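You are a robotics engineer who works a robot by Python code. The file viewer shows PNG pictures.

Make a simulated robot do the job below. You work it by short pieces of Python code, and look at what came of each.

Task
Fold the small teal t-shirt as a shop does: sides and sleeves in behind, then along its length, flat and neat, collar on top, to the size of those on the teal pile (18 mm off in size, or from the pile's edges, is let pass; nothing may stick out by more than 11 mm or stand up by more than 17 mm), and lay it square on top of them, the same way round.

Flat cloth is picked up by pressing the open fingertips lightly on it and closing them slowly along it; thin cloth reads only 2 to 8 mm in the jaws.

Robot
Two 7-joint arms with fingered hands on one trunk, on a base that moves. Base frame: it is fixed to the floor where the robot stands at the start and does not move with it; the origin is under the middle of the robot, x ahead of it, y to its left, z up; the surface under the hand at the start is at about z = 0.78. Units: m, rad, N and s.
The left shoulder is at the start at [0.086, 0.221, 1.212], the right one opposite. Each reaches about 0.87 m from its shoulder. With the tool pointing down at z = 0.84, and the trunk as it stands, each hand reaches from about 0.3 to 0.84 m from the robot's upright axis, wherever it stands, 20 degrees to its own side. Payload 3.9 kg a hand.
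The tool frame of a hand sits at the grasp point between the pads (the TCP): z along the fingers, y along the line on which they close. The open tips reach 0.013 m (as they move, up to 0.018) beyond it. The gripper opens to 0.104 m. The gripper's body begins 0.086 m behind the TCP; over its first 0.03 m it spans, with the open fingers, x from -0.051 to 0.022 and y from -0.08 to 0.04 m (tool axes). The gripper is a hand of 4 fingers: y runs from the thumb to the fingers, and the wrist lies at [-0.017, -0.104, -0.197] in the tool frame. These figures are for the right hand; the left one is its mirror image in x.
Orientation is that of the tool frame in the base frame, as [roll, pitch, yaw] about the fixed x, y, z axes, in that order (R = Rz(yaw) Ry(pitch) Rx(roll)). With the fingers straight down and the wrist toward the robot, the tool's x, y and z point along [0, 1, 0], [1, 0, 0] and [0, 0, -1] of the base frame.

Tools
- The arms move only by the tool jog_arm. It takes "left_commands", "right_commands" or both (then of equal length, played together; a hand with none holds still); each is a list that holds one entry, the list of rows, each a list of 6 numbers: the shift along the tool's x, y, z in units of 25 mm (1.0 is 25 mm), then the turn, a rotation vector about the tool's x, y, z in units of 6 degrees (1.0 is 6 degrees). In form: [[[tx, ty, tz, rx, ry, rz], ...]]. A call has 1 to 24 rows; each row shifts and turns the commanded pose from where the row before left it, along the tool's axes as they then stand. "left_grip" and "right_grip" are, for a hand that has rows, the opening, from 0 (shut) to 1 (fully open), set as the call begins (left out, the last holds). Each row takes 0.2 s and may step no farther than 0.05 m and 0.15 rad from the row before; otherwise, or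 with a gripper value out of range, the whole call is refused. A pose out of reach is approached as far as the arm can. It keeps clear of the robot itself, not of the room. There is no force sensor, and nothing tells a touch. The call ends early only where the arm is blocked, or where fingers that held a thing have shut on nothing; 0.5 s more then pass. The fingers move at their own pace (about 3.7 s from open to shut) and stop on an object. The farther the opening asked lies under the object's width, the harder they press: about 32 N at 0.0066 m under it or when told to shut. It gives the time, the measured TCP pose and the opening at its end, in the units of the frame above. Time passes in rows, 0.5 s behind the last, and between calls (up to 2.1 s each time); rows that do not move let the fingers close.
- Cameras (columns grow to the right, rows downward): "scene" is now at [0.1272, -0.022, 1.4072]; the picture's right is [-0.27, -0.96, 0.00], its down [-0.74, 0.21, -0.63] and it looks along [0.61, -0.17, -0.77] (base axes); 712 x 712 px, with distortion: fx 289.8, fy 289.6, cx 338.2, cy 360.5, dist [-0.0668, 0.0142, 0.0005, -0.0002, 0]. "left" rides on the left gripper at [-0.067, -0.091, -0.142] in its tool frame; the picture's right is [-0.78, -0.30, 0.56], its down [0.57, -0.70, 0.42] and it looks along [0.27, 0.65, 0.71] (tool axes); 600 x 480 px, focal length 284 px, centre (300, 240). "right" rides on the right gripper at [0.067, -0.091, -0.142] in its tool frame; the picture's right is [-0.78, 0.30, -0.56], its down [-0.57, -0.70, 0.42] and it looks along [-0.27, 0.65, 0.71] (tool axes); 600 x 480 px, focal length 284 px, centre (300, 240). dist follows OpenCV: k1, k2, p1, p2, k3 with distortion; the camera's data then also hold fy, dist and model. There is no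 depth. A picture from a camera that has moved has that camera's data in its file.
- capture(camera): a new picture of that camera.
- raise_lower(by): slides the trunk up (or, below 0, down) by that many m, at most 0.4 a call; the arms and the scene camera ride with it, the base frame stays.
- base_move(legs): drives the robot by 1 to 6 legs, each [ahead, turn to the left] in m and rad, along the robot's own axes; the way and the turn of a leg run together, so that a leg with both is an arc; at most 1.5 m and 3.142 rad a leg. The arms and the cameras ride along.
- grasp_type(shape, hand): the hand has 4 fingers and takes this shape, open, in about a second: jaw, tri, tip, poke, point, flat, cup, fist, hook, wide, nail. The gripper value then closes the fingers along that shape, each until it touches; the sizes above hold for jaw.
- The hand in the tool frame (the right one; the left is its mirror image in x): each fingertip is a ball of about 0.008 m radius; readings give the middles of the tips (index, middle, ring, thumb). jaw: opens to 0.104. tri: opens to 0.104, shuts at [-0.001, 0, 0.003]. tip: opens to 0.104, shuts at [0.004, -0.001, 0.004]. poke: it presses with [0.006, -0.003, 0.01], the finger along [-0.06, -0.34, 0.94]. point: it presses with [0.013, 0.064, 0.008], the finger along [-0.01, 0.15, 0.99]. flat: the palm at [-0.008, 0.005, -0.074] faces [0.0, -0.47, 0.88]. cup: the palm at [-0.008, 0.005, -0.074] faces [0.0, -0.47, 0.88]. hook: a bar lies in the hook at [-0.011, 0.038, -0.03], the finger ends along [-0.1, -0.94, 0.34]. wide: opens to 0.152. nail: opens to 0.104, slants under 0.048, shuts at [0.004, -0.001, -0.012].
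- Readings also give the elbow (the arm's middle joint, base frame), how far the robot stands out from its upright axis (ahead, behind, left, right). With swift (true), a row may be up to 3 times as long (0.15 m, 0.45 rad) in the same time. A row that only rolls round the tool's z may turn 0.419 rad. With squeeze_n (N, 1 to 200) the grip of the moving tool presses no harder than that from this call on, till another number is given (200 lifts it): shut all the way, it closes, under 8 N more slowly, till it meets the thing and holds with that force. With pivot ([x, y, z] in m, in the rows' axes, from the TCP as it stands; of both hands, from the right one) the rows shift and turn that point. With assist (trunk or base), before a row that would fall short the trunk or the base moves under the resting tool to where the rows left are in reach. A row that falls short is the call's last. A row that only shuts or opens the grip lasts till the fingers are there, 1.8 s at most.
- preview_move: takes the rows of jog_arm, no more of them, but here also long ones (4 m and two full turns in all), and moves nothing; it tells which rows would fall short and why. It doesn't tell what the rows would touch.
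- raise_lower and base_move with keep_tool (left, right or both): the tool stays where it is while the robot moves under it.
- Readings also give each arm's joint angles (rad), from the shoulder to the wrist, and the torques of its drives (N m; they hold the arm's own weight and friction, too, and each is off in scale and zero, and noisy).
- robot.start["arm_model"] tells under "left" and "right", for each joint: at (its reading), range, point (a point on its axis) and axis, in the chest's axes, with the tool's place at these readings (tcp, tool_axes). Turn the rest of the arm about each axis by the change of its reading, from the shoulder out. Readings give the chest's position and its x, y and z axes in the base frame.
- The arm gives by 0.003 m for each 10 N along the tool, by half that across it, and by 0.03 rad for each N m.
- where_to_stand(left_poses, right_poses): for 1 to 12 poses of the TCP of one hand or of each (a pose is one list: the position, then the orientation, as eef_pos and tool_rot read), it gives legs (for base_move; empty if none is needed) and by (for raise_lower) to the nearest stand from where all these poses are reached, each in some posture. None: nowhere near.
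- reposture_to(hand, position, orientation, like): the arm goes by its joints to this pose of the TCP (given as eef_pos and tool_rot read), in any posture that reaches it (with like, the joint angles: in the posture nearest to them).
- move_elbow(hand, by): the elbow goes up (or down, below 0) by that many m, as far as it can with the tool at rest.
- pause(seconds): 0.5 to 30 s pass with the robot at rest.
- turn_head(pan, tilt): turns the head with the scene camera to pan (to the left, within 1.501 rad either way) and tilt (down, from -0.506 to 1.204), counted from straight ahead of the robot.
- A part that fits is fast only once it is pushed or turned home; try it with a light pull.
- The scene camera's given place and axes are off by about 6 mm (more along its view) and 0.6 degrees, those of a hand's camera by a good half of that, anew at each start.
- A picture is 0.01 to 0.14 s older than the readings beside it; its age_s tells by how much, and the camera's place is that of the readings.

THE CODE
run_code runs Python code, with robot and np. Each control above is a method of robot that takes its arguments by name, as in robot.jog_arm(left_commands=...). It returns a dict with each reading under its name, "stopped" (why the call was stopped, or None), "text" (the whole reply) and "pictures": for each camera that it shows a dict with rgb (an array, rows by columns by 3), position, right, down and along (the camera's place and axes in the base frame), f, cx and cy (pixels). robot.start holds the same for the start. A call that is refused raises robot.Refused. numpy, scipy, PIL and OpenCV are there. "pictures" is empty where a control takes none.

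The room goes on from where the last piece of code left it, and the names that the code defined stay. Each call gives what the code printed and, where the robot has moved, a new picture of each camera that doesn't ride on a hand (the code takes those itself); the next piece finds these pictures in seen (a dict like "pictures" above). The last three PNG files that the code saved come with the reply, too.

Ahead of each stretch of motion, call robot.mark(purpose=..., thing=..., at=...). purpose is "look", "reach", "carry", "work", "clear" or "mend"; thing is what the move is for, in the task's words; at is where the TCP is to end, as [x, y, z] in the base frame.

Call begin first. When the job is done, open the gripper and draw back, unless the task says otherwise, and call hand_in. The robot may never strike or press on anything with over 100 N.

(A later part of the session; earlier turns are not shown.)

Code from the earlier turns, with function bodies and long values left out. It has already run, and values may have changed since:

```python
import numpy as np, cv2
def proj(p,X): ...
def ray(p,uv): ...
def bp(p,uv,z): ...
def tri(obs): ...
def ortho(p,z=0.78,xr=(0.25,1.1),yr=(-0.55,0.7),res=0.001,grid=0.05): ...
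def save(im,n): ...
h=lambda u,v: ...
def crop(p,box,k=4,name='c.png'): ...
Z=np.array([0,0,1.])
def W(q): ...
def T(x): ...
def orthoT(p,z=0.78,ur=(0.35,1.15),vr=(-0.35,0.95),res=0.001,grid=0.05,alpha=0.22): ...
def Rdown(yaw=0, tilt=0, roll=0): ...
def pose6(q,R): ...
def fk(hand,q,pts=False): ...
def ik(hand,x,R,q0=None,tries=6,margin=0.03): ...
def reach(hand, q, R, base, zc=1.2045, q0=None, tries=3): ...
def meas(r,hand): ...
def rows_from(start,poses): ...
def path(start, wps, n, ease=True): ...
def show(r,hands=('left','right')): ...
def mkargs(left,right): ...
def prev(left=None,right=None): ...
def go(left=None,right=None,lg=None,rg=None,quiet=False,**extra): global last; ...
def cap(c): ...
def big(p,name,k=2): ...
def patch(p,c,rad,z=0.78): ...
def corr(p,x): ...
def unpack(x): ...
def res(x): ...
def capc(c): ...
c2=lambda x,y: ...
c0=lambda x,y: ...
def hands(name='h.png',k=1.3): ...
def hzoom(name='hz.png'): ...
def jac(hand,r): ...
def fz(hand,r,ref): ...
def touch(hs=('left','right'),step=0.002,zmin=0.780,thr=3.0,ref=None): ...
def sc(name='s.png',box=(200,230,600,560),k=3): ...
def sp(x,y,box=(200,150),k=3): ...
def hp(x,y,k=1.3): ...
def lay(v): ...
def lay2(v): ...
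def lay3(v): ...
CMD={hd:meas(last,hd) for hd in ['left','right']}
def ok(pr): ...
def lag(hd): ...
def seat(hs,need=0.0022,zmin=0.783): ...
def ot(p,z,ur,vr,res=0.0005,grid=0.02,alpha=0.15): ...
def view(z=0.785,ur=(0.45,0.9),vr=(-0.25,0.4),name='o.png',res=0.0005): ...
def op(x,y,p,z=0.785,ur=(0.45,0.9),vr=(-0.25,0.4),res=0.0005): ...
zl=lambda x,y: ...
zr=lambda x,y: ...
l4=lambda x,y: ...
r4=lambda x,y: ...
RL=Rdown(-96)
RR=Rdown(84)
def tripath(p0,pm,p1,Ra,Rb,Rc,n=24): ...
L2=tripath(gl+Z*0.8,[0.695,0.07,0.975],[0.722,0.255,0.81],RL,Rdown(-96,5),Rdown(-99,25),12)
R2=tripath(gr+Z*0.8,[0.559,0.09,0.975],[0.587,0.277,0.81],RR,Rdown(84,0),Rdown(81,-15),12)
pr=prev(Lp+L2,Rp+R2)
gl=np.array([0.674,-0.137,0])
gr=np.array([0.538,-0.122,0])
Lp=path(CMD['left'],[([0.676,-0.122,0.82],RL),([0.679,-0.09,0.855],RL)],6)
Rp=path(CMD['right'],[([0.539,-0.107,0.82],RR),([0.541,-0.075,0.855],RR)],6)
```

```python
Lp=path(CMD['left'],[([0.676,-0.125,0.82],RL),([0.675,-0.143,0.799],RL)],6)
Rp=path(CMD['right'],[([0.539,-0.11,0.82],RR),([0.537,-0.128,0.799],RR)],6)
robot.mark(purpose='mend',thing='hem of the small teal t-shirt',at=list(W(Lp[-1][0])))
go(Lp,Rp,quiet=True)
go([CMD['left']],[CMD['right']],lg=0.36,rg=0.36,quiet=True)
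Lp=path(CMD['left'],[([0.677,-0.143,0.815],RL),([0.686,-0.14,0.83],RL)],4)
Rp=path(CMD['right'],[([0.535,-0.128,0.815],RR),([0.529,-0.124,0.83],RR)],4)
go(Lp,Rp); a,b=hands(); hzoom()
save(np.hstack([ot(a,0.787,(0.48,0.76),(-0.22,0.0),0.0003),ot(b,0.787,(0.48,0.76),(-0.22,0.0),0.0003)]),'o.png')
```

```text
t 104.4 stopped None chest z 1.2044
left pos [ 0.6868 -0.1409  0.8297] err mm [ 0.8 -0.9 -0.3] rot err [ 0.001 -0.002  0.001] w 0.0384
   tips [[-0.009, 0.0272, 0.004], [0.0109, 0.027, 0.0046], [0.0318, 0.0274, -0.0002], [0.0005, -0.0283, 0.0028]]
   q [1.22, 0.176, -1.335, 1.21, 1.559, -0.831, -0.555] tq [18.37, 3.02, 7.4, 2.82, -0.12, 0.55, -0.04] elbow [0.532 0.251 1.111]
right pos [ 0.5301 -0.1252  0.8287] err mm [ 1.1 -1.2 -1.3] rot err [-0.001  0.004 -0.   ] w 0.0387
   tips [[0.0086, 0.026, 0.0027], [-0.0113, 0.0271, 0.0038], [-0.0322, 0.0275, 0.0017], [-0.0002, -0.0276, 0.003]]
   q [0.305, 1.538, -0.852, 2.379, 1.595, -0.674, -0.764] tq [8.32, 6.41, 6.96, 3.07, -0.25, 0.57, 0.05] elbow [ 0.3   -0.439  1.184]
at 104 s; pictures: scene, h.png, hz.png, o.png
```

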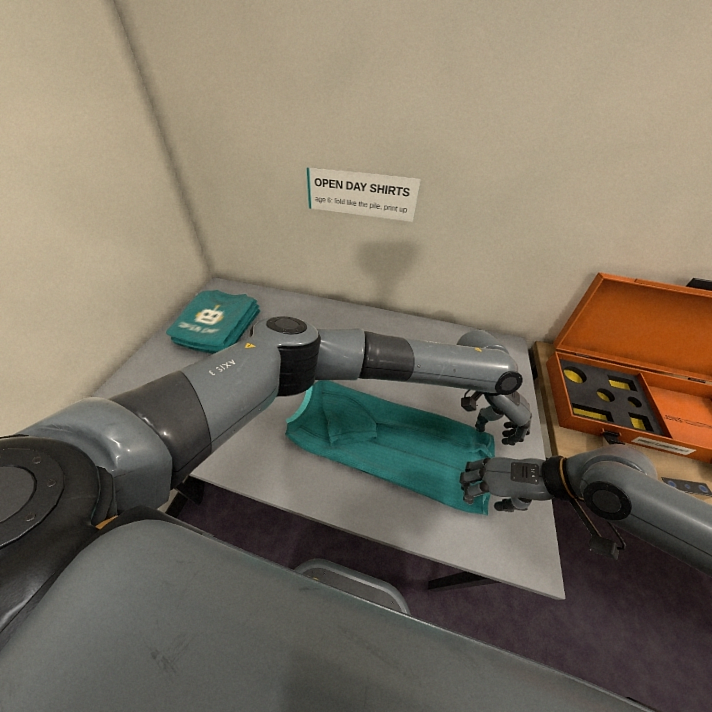

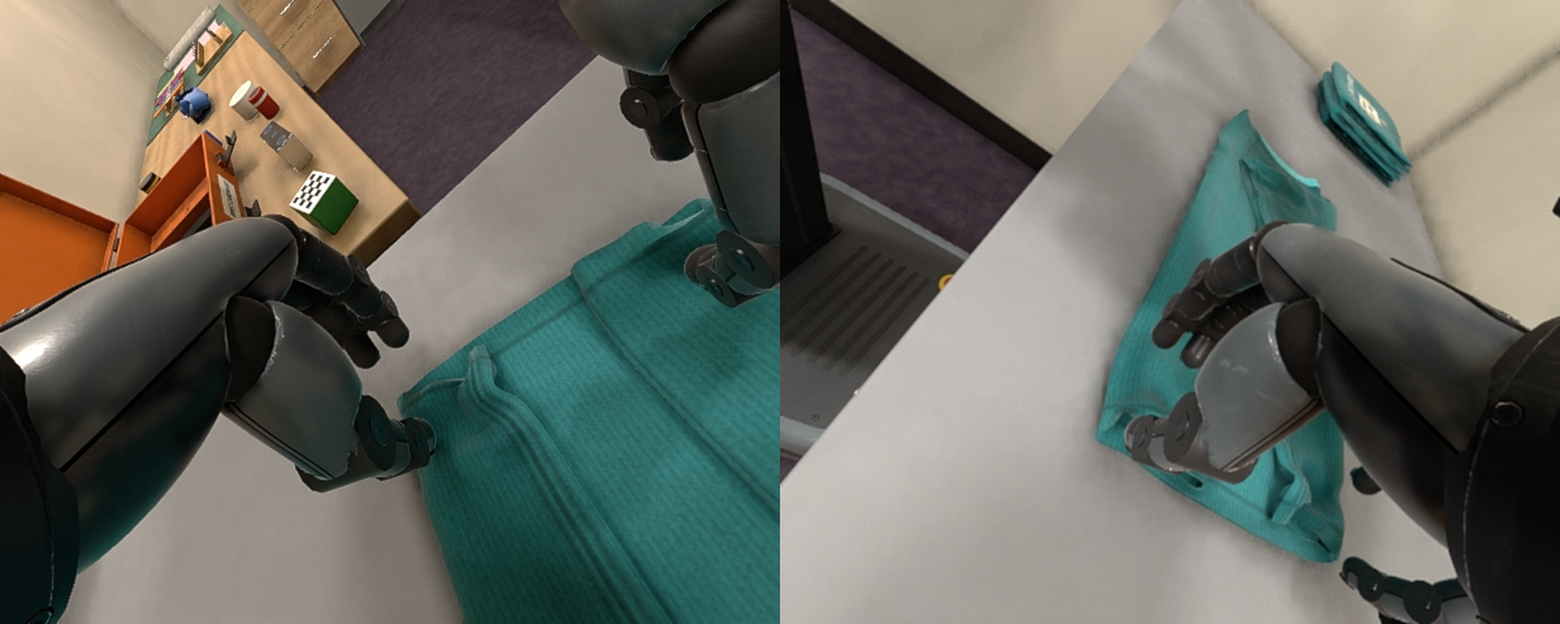

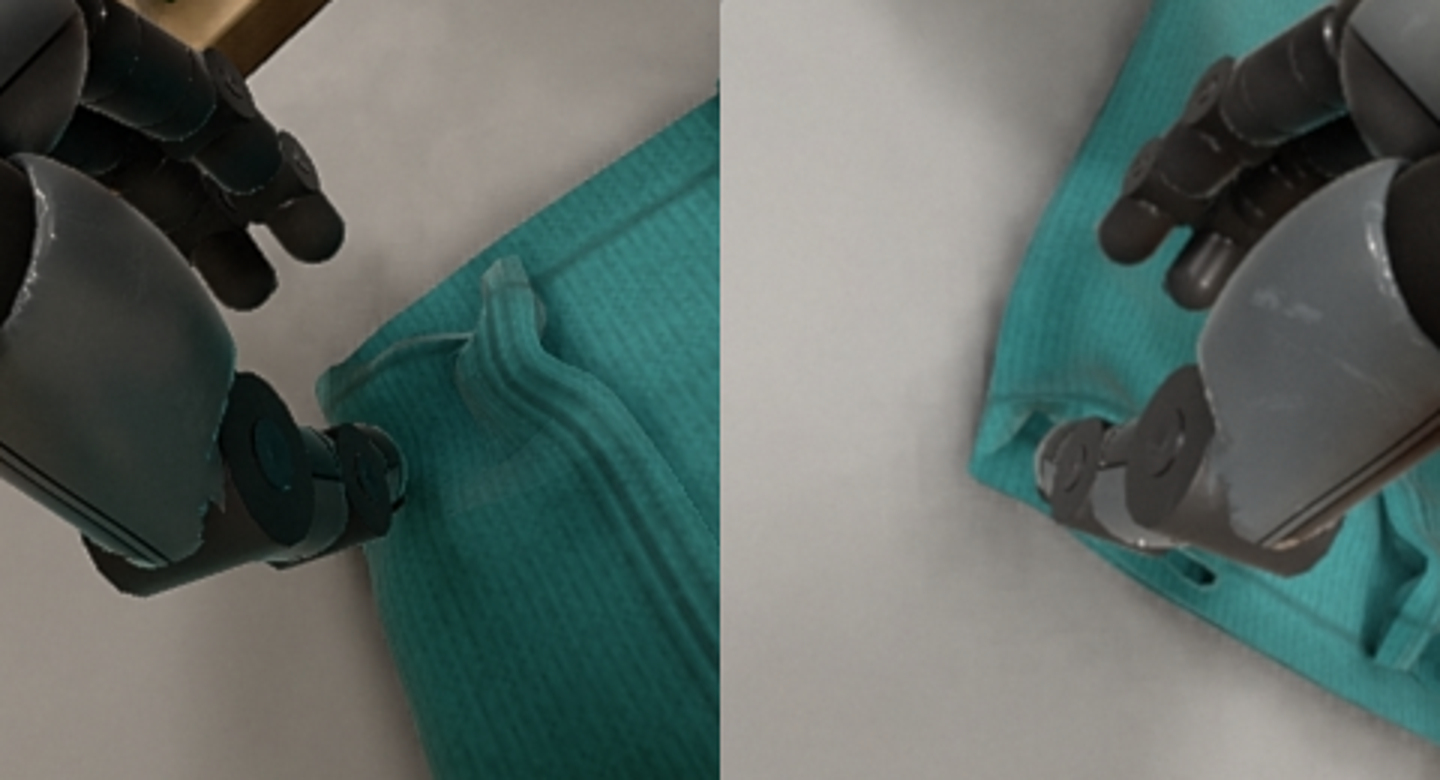

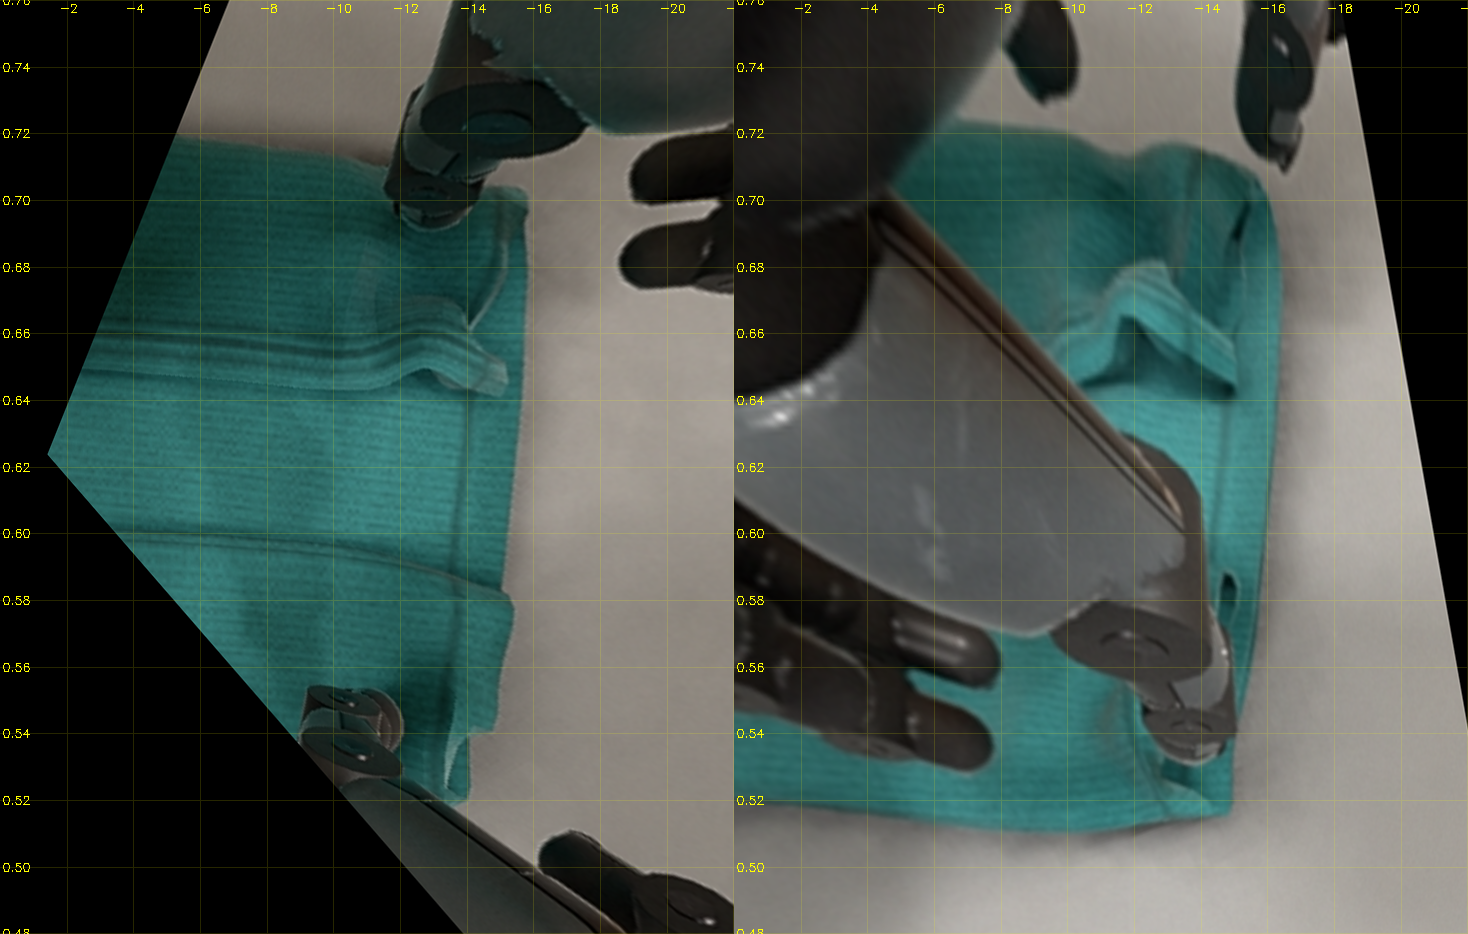

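```python
gl=np.array([0.690,-0.126,0]);gr=np.array([0.529,-0.116,0])
RL=Rdown(-94);RR=Rdown(86)
robot.mark(purpose='reach',thing='hem of the small teal t-shirt',at=list(W(gl+Z*0.793)))
go(path(CMD['left'],[(gl+Z*0.81,RL),(gl+Z*0.792,RL)],6),path(CMD['right'],[(gr+Z*0.81,RR),(gr+Z*0.792,RR)],6),lg=0.31,rg=0.31)
seat(['left','right'],need=0.002)
hzoom('h0.png')
robot.mark(purpose='work',thing='hem of the small teal t-shirt',at=list(W(CMD['left'][0])))
go([CMD['left']]*2,[CMD['right']]*2,lg=0,rg=0); hzoom(); s_=view()
```

```text
t 106.1 stopped None chest z 1.2047
left pos [ 0.6908 -0.1267  0.7959] err mm [ 0.8 -0.7  3.9] rot err [-0.001 -0.005 -0.001] w 0.0329
   tips [[-0.0088, 0.0231, 0.0047], [0.0116, 0.0229, 0.0032], [0.0326, 0.0235, -0.0002], [0.0003, -0.0262, 0.0032]]
   q [1.159, 0.171, -1.353, 1.166, 1.532, -0.785, -0.586] tq [14.38, 2.49, 4.09, 2.19, -0.09, -0.05, -0.07] elbow [0.525 0.255 1.094]
right pos [ 0.5301 -0.1162  0.7944] err mm [ 1.1 -0.2  2.4] rot err [ 0.006 -0.007 -0.005] w 0.0324
   tips [[0.0086, 0.023, 0.003], [-0.0107, 0.0227, 0.0027], [-0.0322, 0.0243, 0.0013], [-0.0002, -0.0253, 0.0027]]
   q [0.293, 1.426, -0.916, 2.3, 1.504, -0.675, -0.801] tq [5.56, 7.0, 4.94, 1.85, -0.43, 0.1, -0.06] elbow [ 0.306 -0.434  1.151]
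{'left': (np.float64(0.792), np.float64(0.0039)), 'right': (np.float64(0.792), np.float64(0.0024))}
t 108.6 stopped None chest z 1.2045
left pos [ 0.6902 -0.1272  0.7968] err mm [ 0.2 -1.2  4.8] rot err [-0.001 -0.004 -0.001] w 0.0
   tips [[-0.0077, 0.0033, 0.0044], [0.0112, 0.0043, 0.0035], [0.0292, 0.0008, -0.0004], [0.0012, -0.0139, 0.0027]]
   q [1.161, 0.171, -1.353, 1.168, 1.534, -0.785, -0.585] tq [13.99, 2.3, 3.91, 1.36, -0.28, -0.15, -0.17] elbow [0.525 0.255 1.094]
right pos [ 0.53   -0.1165  0.7948] err mm [ 1.  -0.5  2.8] rot err [ 0.005 -0.009 -0.005] w 0.0
   tips [[0.0065, 0.0047, 0.0043], [-0.0109, 0.0066, 0.003], [-0.0291, 0.0009, 0.0003], [-0.0017, -0.009, 0.0027]]
   q [0.293, 1.428, -0.915, 2.302, 1.501, -0.675, -0.796] tq [5.77, 6.28, 4.05, 1.81, -0.4, -0.27, 0.0] elbow [ 0.306 -0.434  1.152]
at 109 s; pictures: scene, h0.png, hz.png, o.png
```

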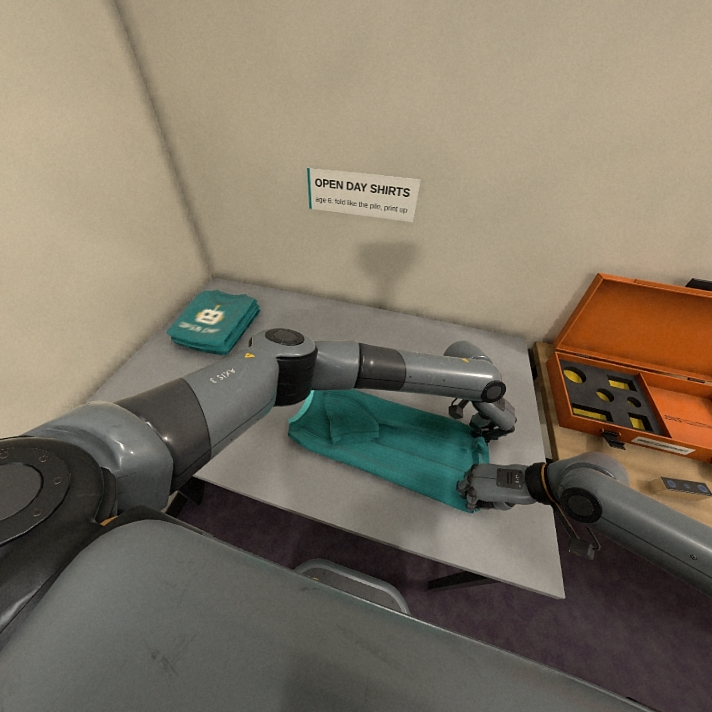

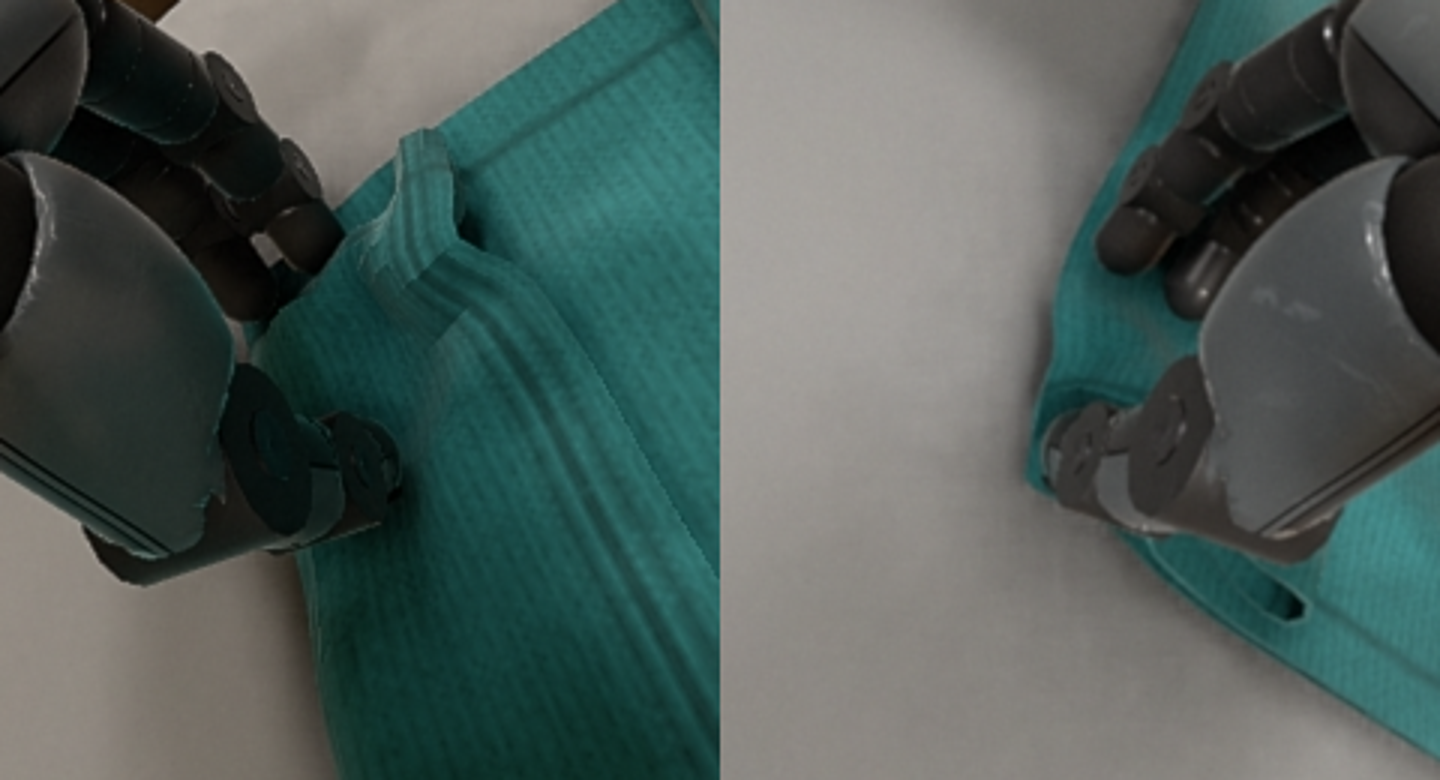

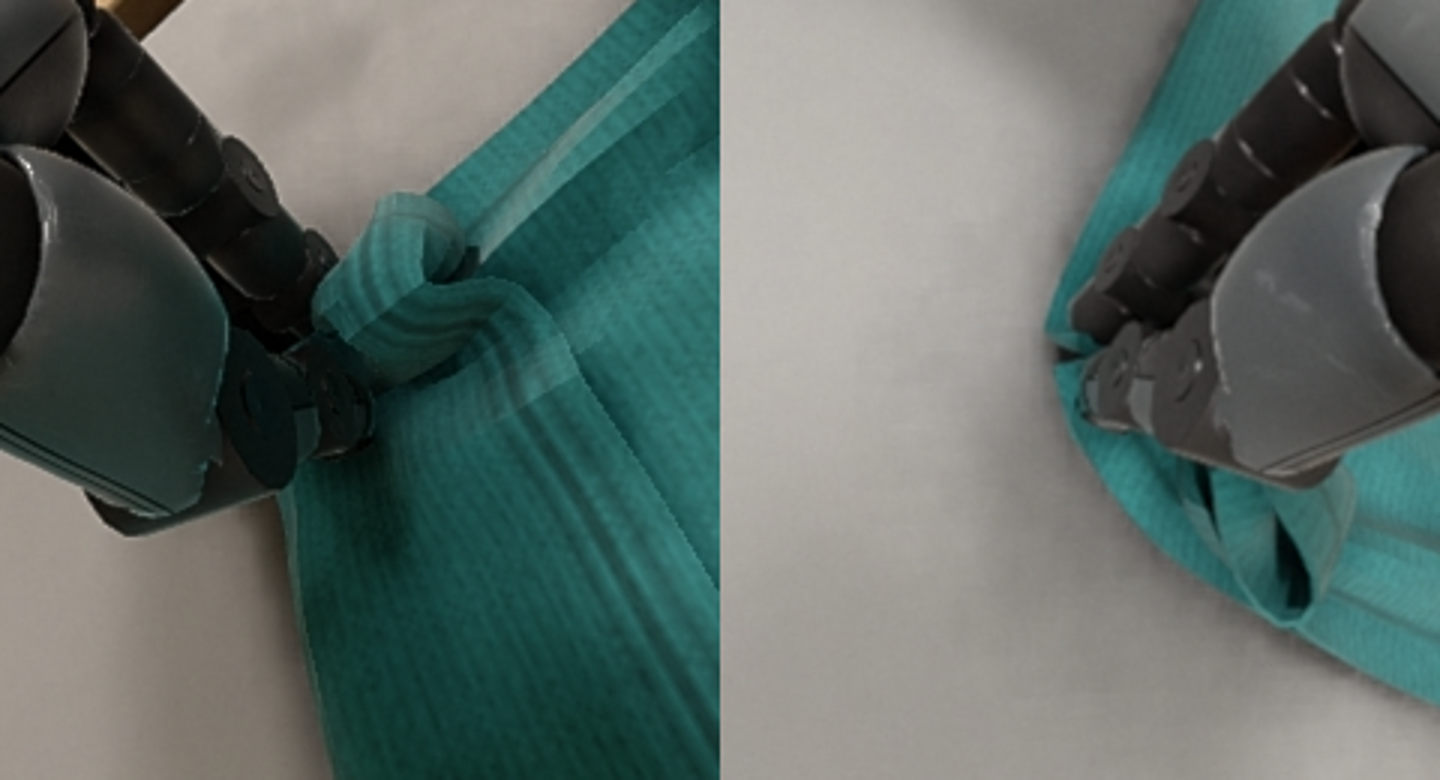

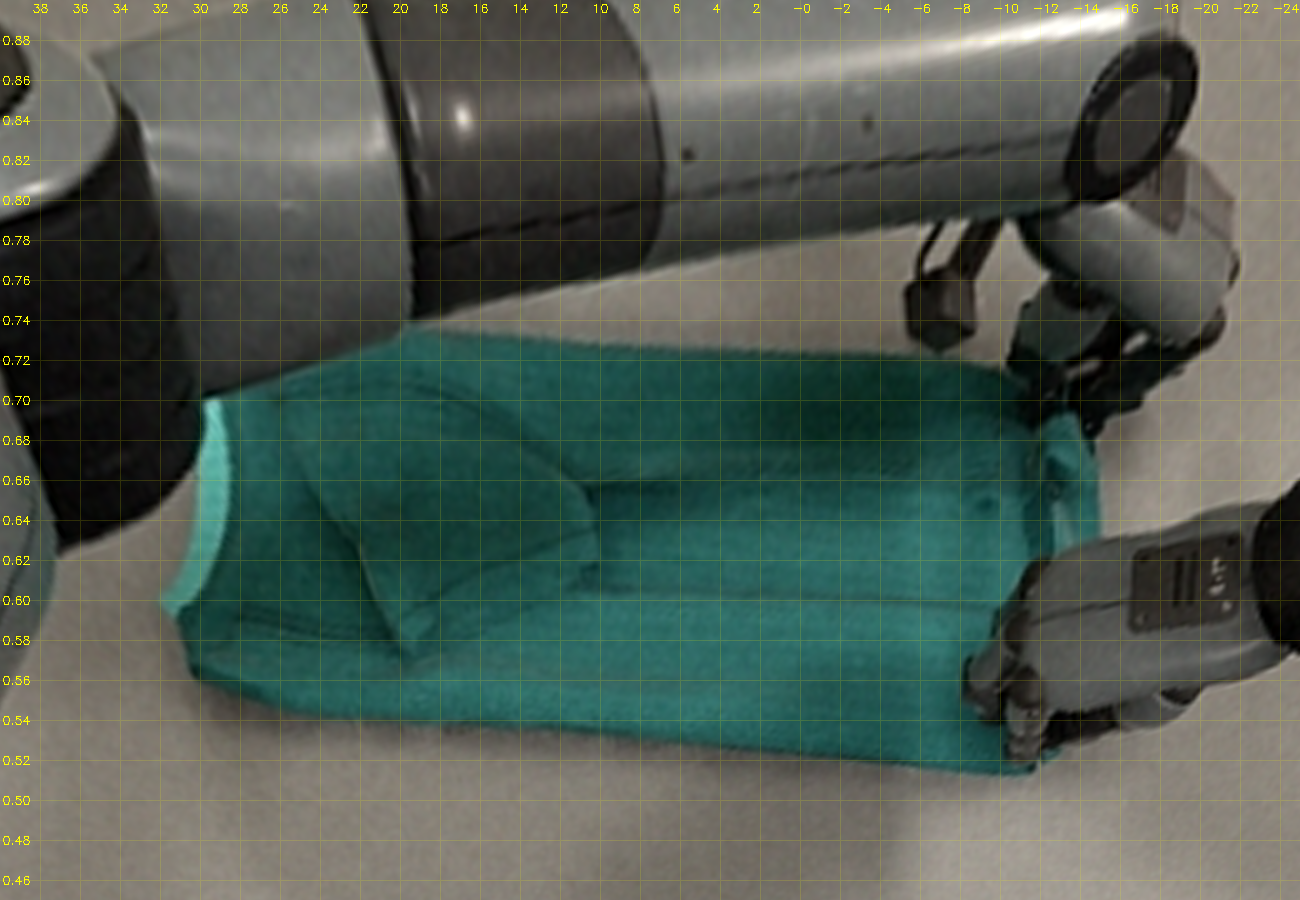

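```python
def hemp(vm,z,um,ang,tl,tr):
    c,s=np.cos(np.radians(ang)),np.sin(np.radians(ang)); hw=0.0815
    return (np.array([um+hw*c,vm-hw*s-0.002,z]),Rdown(-90-ang,tl)),(np.array([um-hw*c,vm+hw*s+0.002,z]),Rdown(90-ang,tr))
keys_=[hemp(-0.112,0.815,0.611,3.8,0,0),hemp(-0.04,0.878,0.618,4.3,0,0),hemp(0.035,0.94,0.625,5,3,-2),hemp(0.07,0.952,0.628,5.4,6,-5),hemp(0.105,0.928,0.631,5.8,10,-8),hemp(0.19,0.845,0.639,6.7,20,-15)]
Lp=path(CMD['left'],[k[0] for k in keys_],24);Rp=path(CMD['right'],[k[1] for k in keys_],24)
if ok(prev(Lp,Rp)):
    robot.mark(purpose='work',thing='hem of the small teal t-shirt',at=list(W(Lp[-1][0])))
    go(Lp,Rp); hands(); s_=view(ur=(0.48,0.82),vr=(-0.05,0.42),res=0.0004)
```

```text
every row is in reach
left fingertips at the last pose, as now bent (base frame): [[0.728, -0.101, 0.843], [0.743, -0.112, 0.843], [0.761, -0.115, 0.845], [0.742, -0.091, 0.838]]
right fingertips at the last pose, as now bent (base frame): [[0.589, -0.014, 0.837], [0.606, -0.021, 0.839], [0.619, -0.034, 0.842], [0.591, -0.03, 0.843]]
t 113.9 stopped None chest z 1.2053
left pos [0.7209 0.1785 0.845 ] err mm [0.9 0.  0. ] rot err [ 0.001 -0.002 -0.001] w 0.0
   tips [[-0.007, 0.0045, 0.0051], [0.0105, 0.0048, 0.0054], [0.0292, 0.0008, -0.0004], [0.0016, -0.0131, 0.0032]]
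   q [0.773, 0.908, -0.887, 1.461, 2.152, -1.101, -1.393] tq [17.38, 7.56, 8.11, 2.78, 0.59, 0.2, -0.05] elbow [0.448 0.478 1.095]
right pos [0.5596 0.2003 0.8432] err mm [ 1.5 -1.2 -1.8] rot err [-0.004  0.002  0.002] w 0.0
   tips [[0.0065, 0.0043, 0.0047], [-0.0109, 0.0066, 0.003], [-0.0291, 0.0009, 0.0003], [-0.0025, -0.0085, 0.003]]
   q [0.967, 0.386, -1.321, 1.89, 0.946, -1.227, 0.18] tq [13.46, -0.21, 8.28, 5.82, -0.77, 0.71, 0.13] elbow [ 0.502 -0.196  1.061]
at 114 s; pictures: scene, h.png, o.png
```

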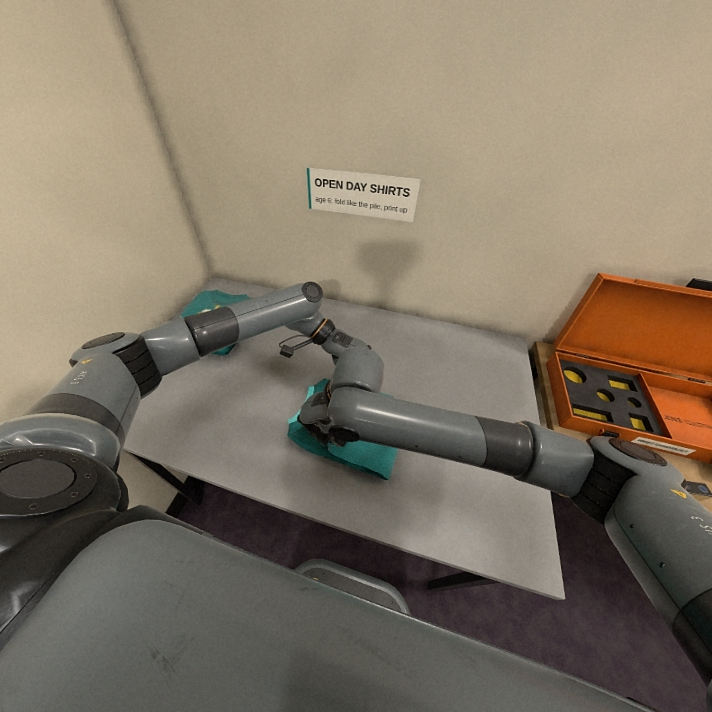

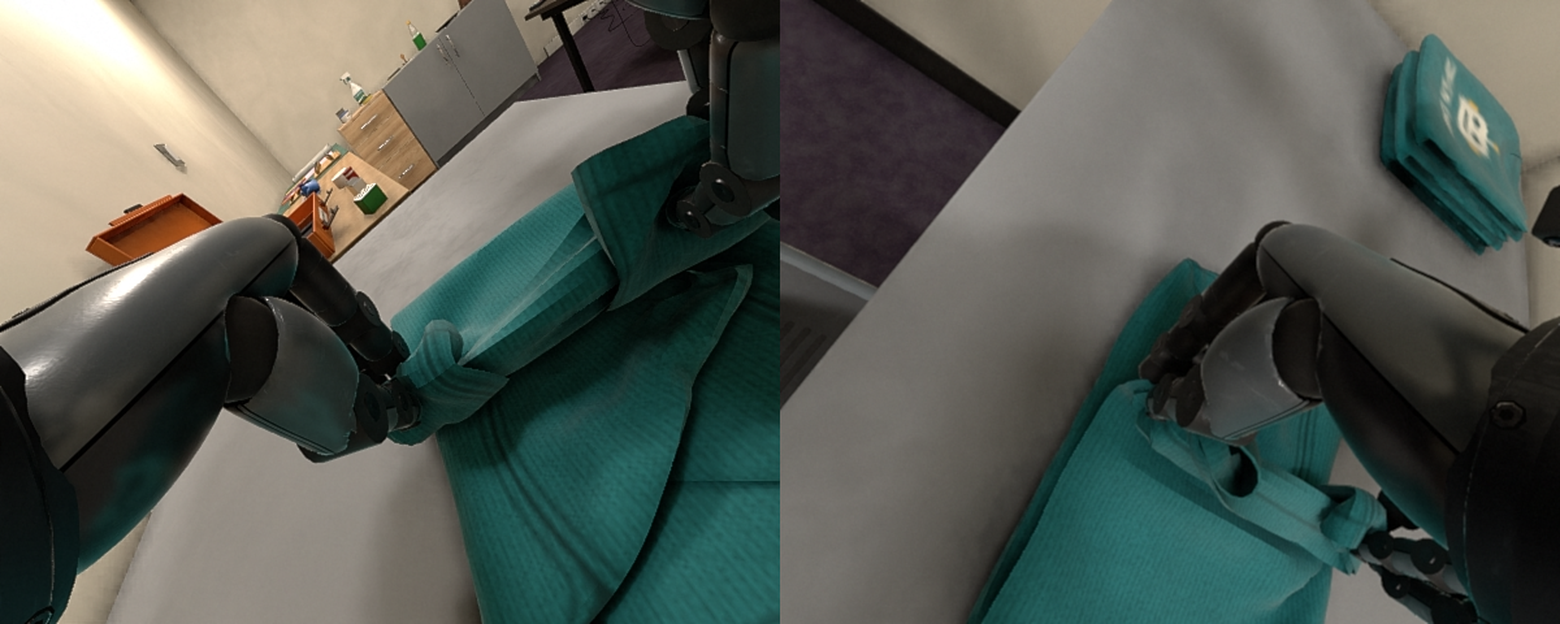

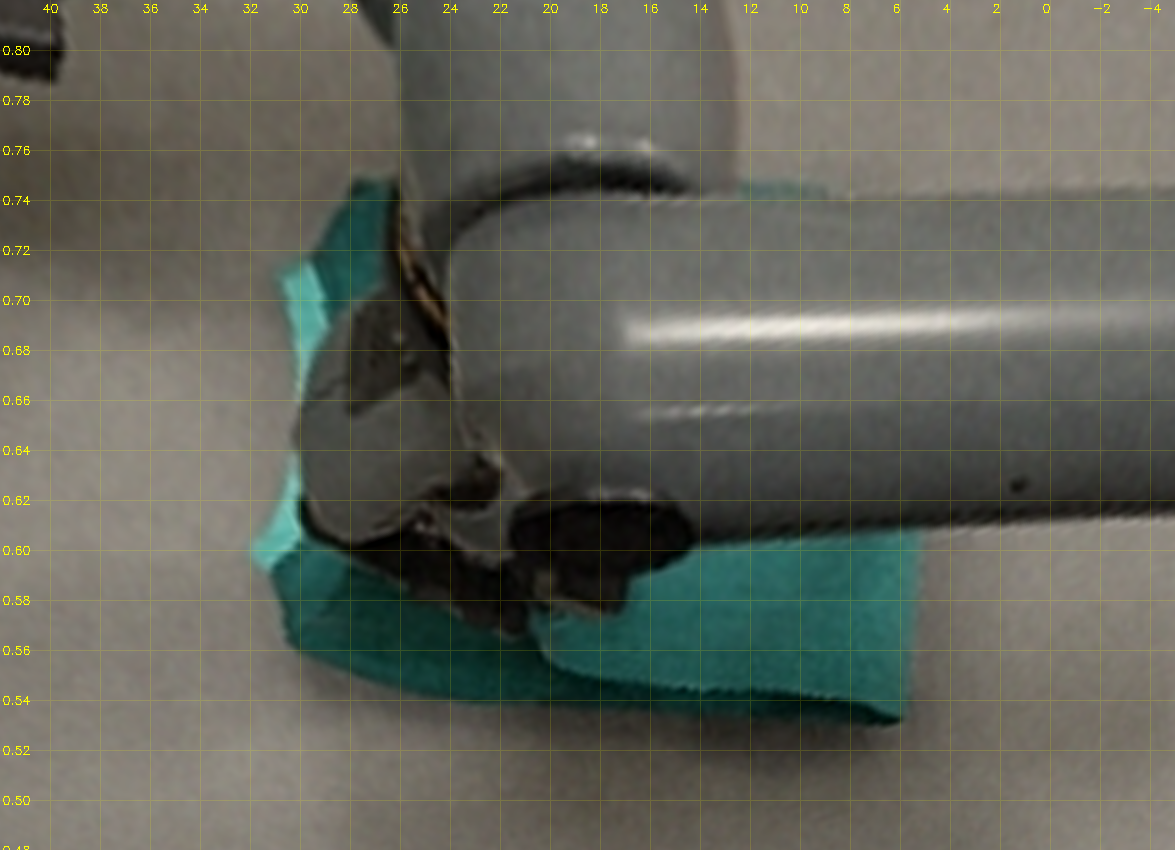

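```python
keys_=[hemp(0.212,0.826,0.641,7,24,-18),hemp(0.230,0.815,0.643,7,27,-20)]
Lp=path(CMD['left'],[k[0] for k in keys_],6);Rp=path(CMD['right'],[k[1] for k in keys_],6)
if ok(prev(Lp,Rp)):
    robot.mark(purpose='work',thing='hem of the small teal t-shirt',at=list(W(Lp[-1][0])))
    go(Lp,Rp); hands(); s_=view(z=0.79,ur=(0.48,0.82),vr=(-0.05,0.42),res=0.0004)
```

```text
every row is in reach
left fingertips at the last pose, as now bent (base frame): [[0.745, -0.067, 0.813], [0.761, -0.077, 0.813], [0.78, -0.08, 0.815], [0.76, -0.057, 0.807]]
right fingertips at the last pose, as now bent (base frame): [[0.607, 0.02, 0.808], [0.625, 0.015, 0.808], [0.638, 0.002, 0.812], [0.61, 0.007, 0.814]]
t 115.6 stopped None chest z 1.2053
left pos [0.7252 0.2175 0.8159] err mm [ 1.3 -0.5  0.9] rot err [-0.001 -0.005 -0.001] w 0.0
   tips [[-0.007, 0.0045, 0.0051], [0.0105, 0.0048, 0.0054], [0.0292, 0.0008, -0.0004], [0.0007, -0.0119, 0.0032]]
   q [0.707, 0.831, -0.789, 1.204, 2.25, -1.269, -1.627] tq [17.03, 8.7, 6.85, 3.09, 0.76, 0.09, -0.04] elbow [0.443 0.466 1.072]
right pos [0.5631 0.2407 0.813 ] err mm [ 1.  -1.3 -2. ] rot err [-0.002 -0.002  0.   ] w 0.0
   tips [[0.0065, 0.0043, 0.0047], [-0.0109, 0.0066, 0.003], [-0.0291, 0.0009, 0.0003], [-0.0025, -0.0085, 0.003]]
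   q [1.021, 0.185, -1.375, 1.639, 0.955, -1.243, 0.176] tq [13.42, -0.99, 8.25, 5.67, -0.7, 0.66, 0.09] elbow [ 0.505 -0.136  1.059]
at 116 s; pictures: scene, h.png, o.png
```

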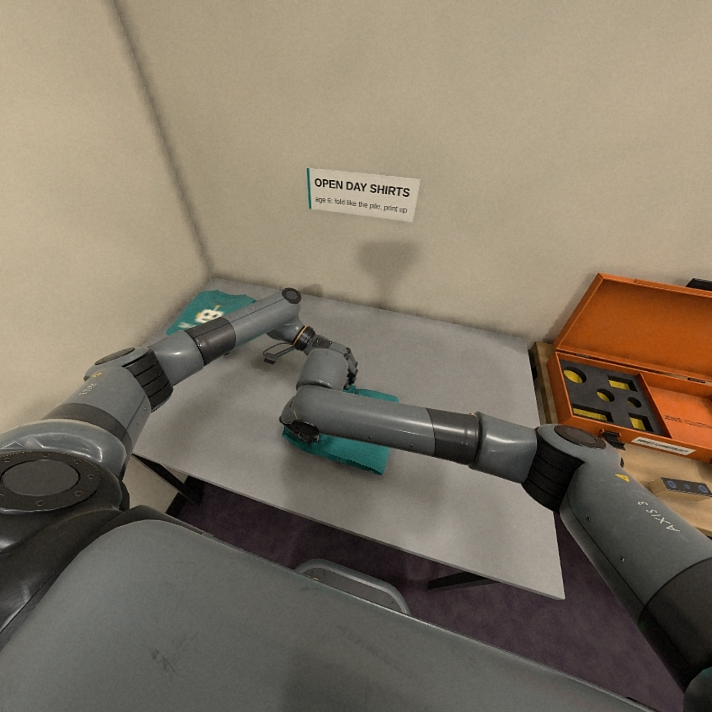

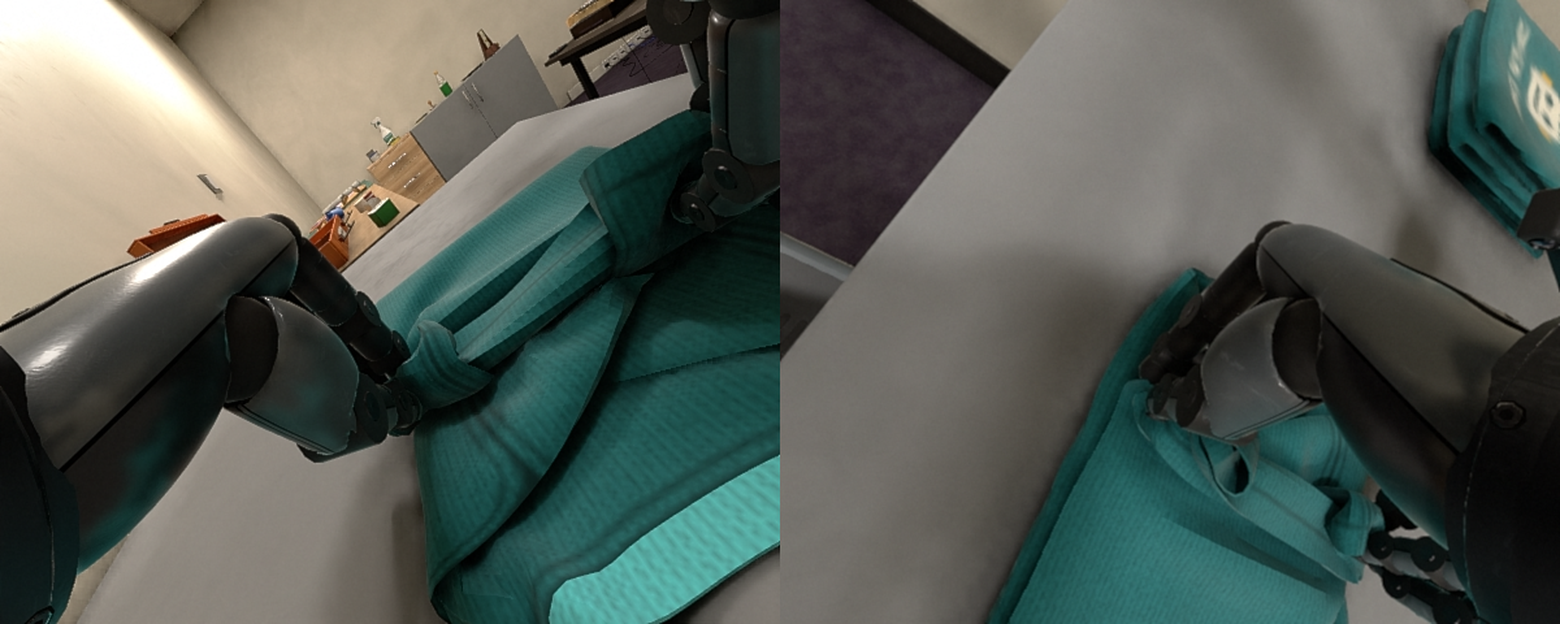

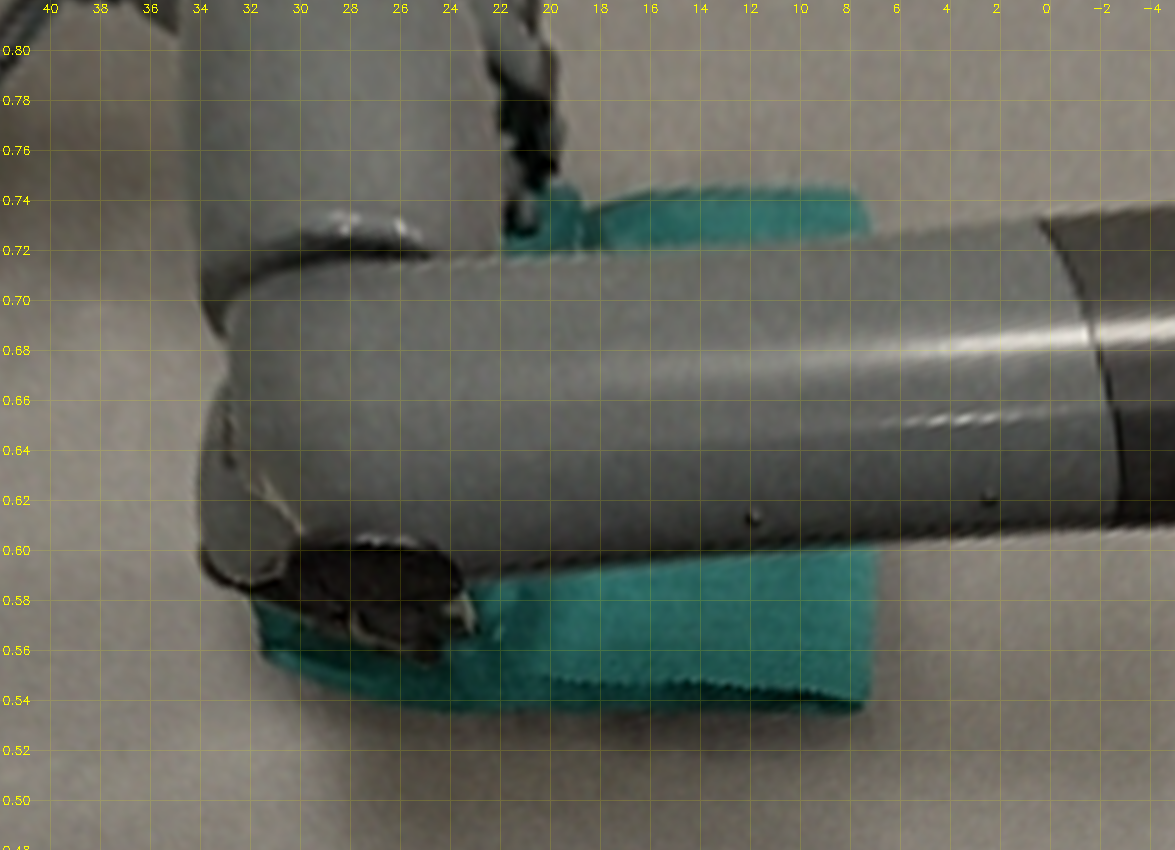

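```python
keys_=[hemp(0.234,0.832,0.643,7,27,-20),hemp(0.246,0.828,0.644,7,28,-22),hemp(0.251,0.818,0.645,7,30,-24)]
Lp=path(CMD['left'],[k[0] for k in keys_],7);Rp=path(CMD['right'],[k[1] for k in keys_],7)
if ok(prev(Lp,Rp)):
    robot.mark(purpose='work',thing='hem of the small teal t-shirt',at=list(W(Lp[-1][0])))
    go(Lp,Rp); a,b=hands(); s_=view(z=0.79,ur=(0.48,0.82),vr=(-0.05,0.42),res=0.0004)
    save(np.hstack([ot(a,0.79,(0.5,0.8),(0.05,0.38),0.0005),ot(b,0.79,(0.5,0.8),(0.05,0.38),0.0005)]),'o2.png')
```

```text
every row is in reach
left fingertips at the last pose, as now bent (base frame): [[0.755, -0.049, 0.816], [0.77, -0.058, 0.817], [0.789, -0.061, 0.818], [0.769, -0.04, 0.81]]
right fingertips at the last pose, as now bent (base frame): [[0.617, 0.039, 0.81], [0.634, 0.033, 0.811], [0.648, 0.02, 0.815], [0.62, 0.025, 0.817]]
t 117.9 stopped None chest z 1.2051
left pos [0.7269 0.2385 0.8185] err mm [ 1.  -0.6  0.5] rot err [ 0.004 -0.007 -0.   ] w 0.0
   tips [[-0.007, 0.0045, 0.0051], [0.0105, 0.0048, 0.0054], [0.0292, 0.0008, -0.0004], [0.0007, -0.0119, 0.0032]]
   q [0.705, 0.831, -0.763, 1.121, 2.302, -1.344, -1.693] tq [17.76, 9.7, 6.49, 2.79, 0.8, 0.0, -0.08] elbow [0.444 0.466 1.072]
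right pos [0.5653 0.2614 0.8168] err mm [ 1.2 -1.6 -1.2] rot err [ 0.001 -0.002  0.002] w 0.0
   tips [[0.0065, 0.0043, 0.0047], [-0.0109, 0.0066, 0.003], [-0.0291, 0.0009, 0.0003], [-0.0025, -0.0085, 0.003]]
   q [1.079, 0.07, -1.372, 1.501, 1.002, -1.295, 0.166] tq [13.8, -1.53, 8.31, 5.15, -0.69, 0.52, 0.09] elbow [ 0.506 -0.099  1.069]
at 118 s; pictures: scene, h.png, o.png, o2.png
```

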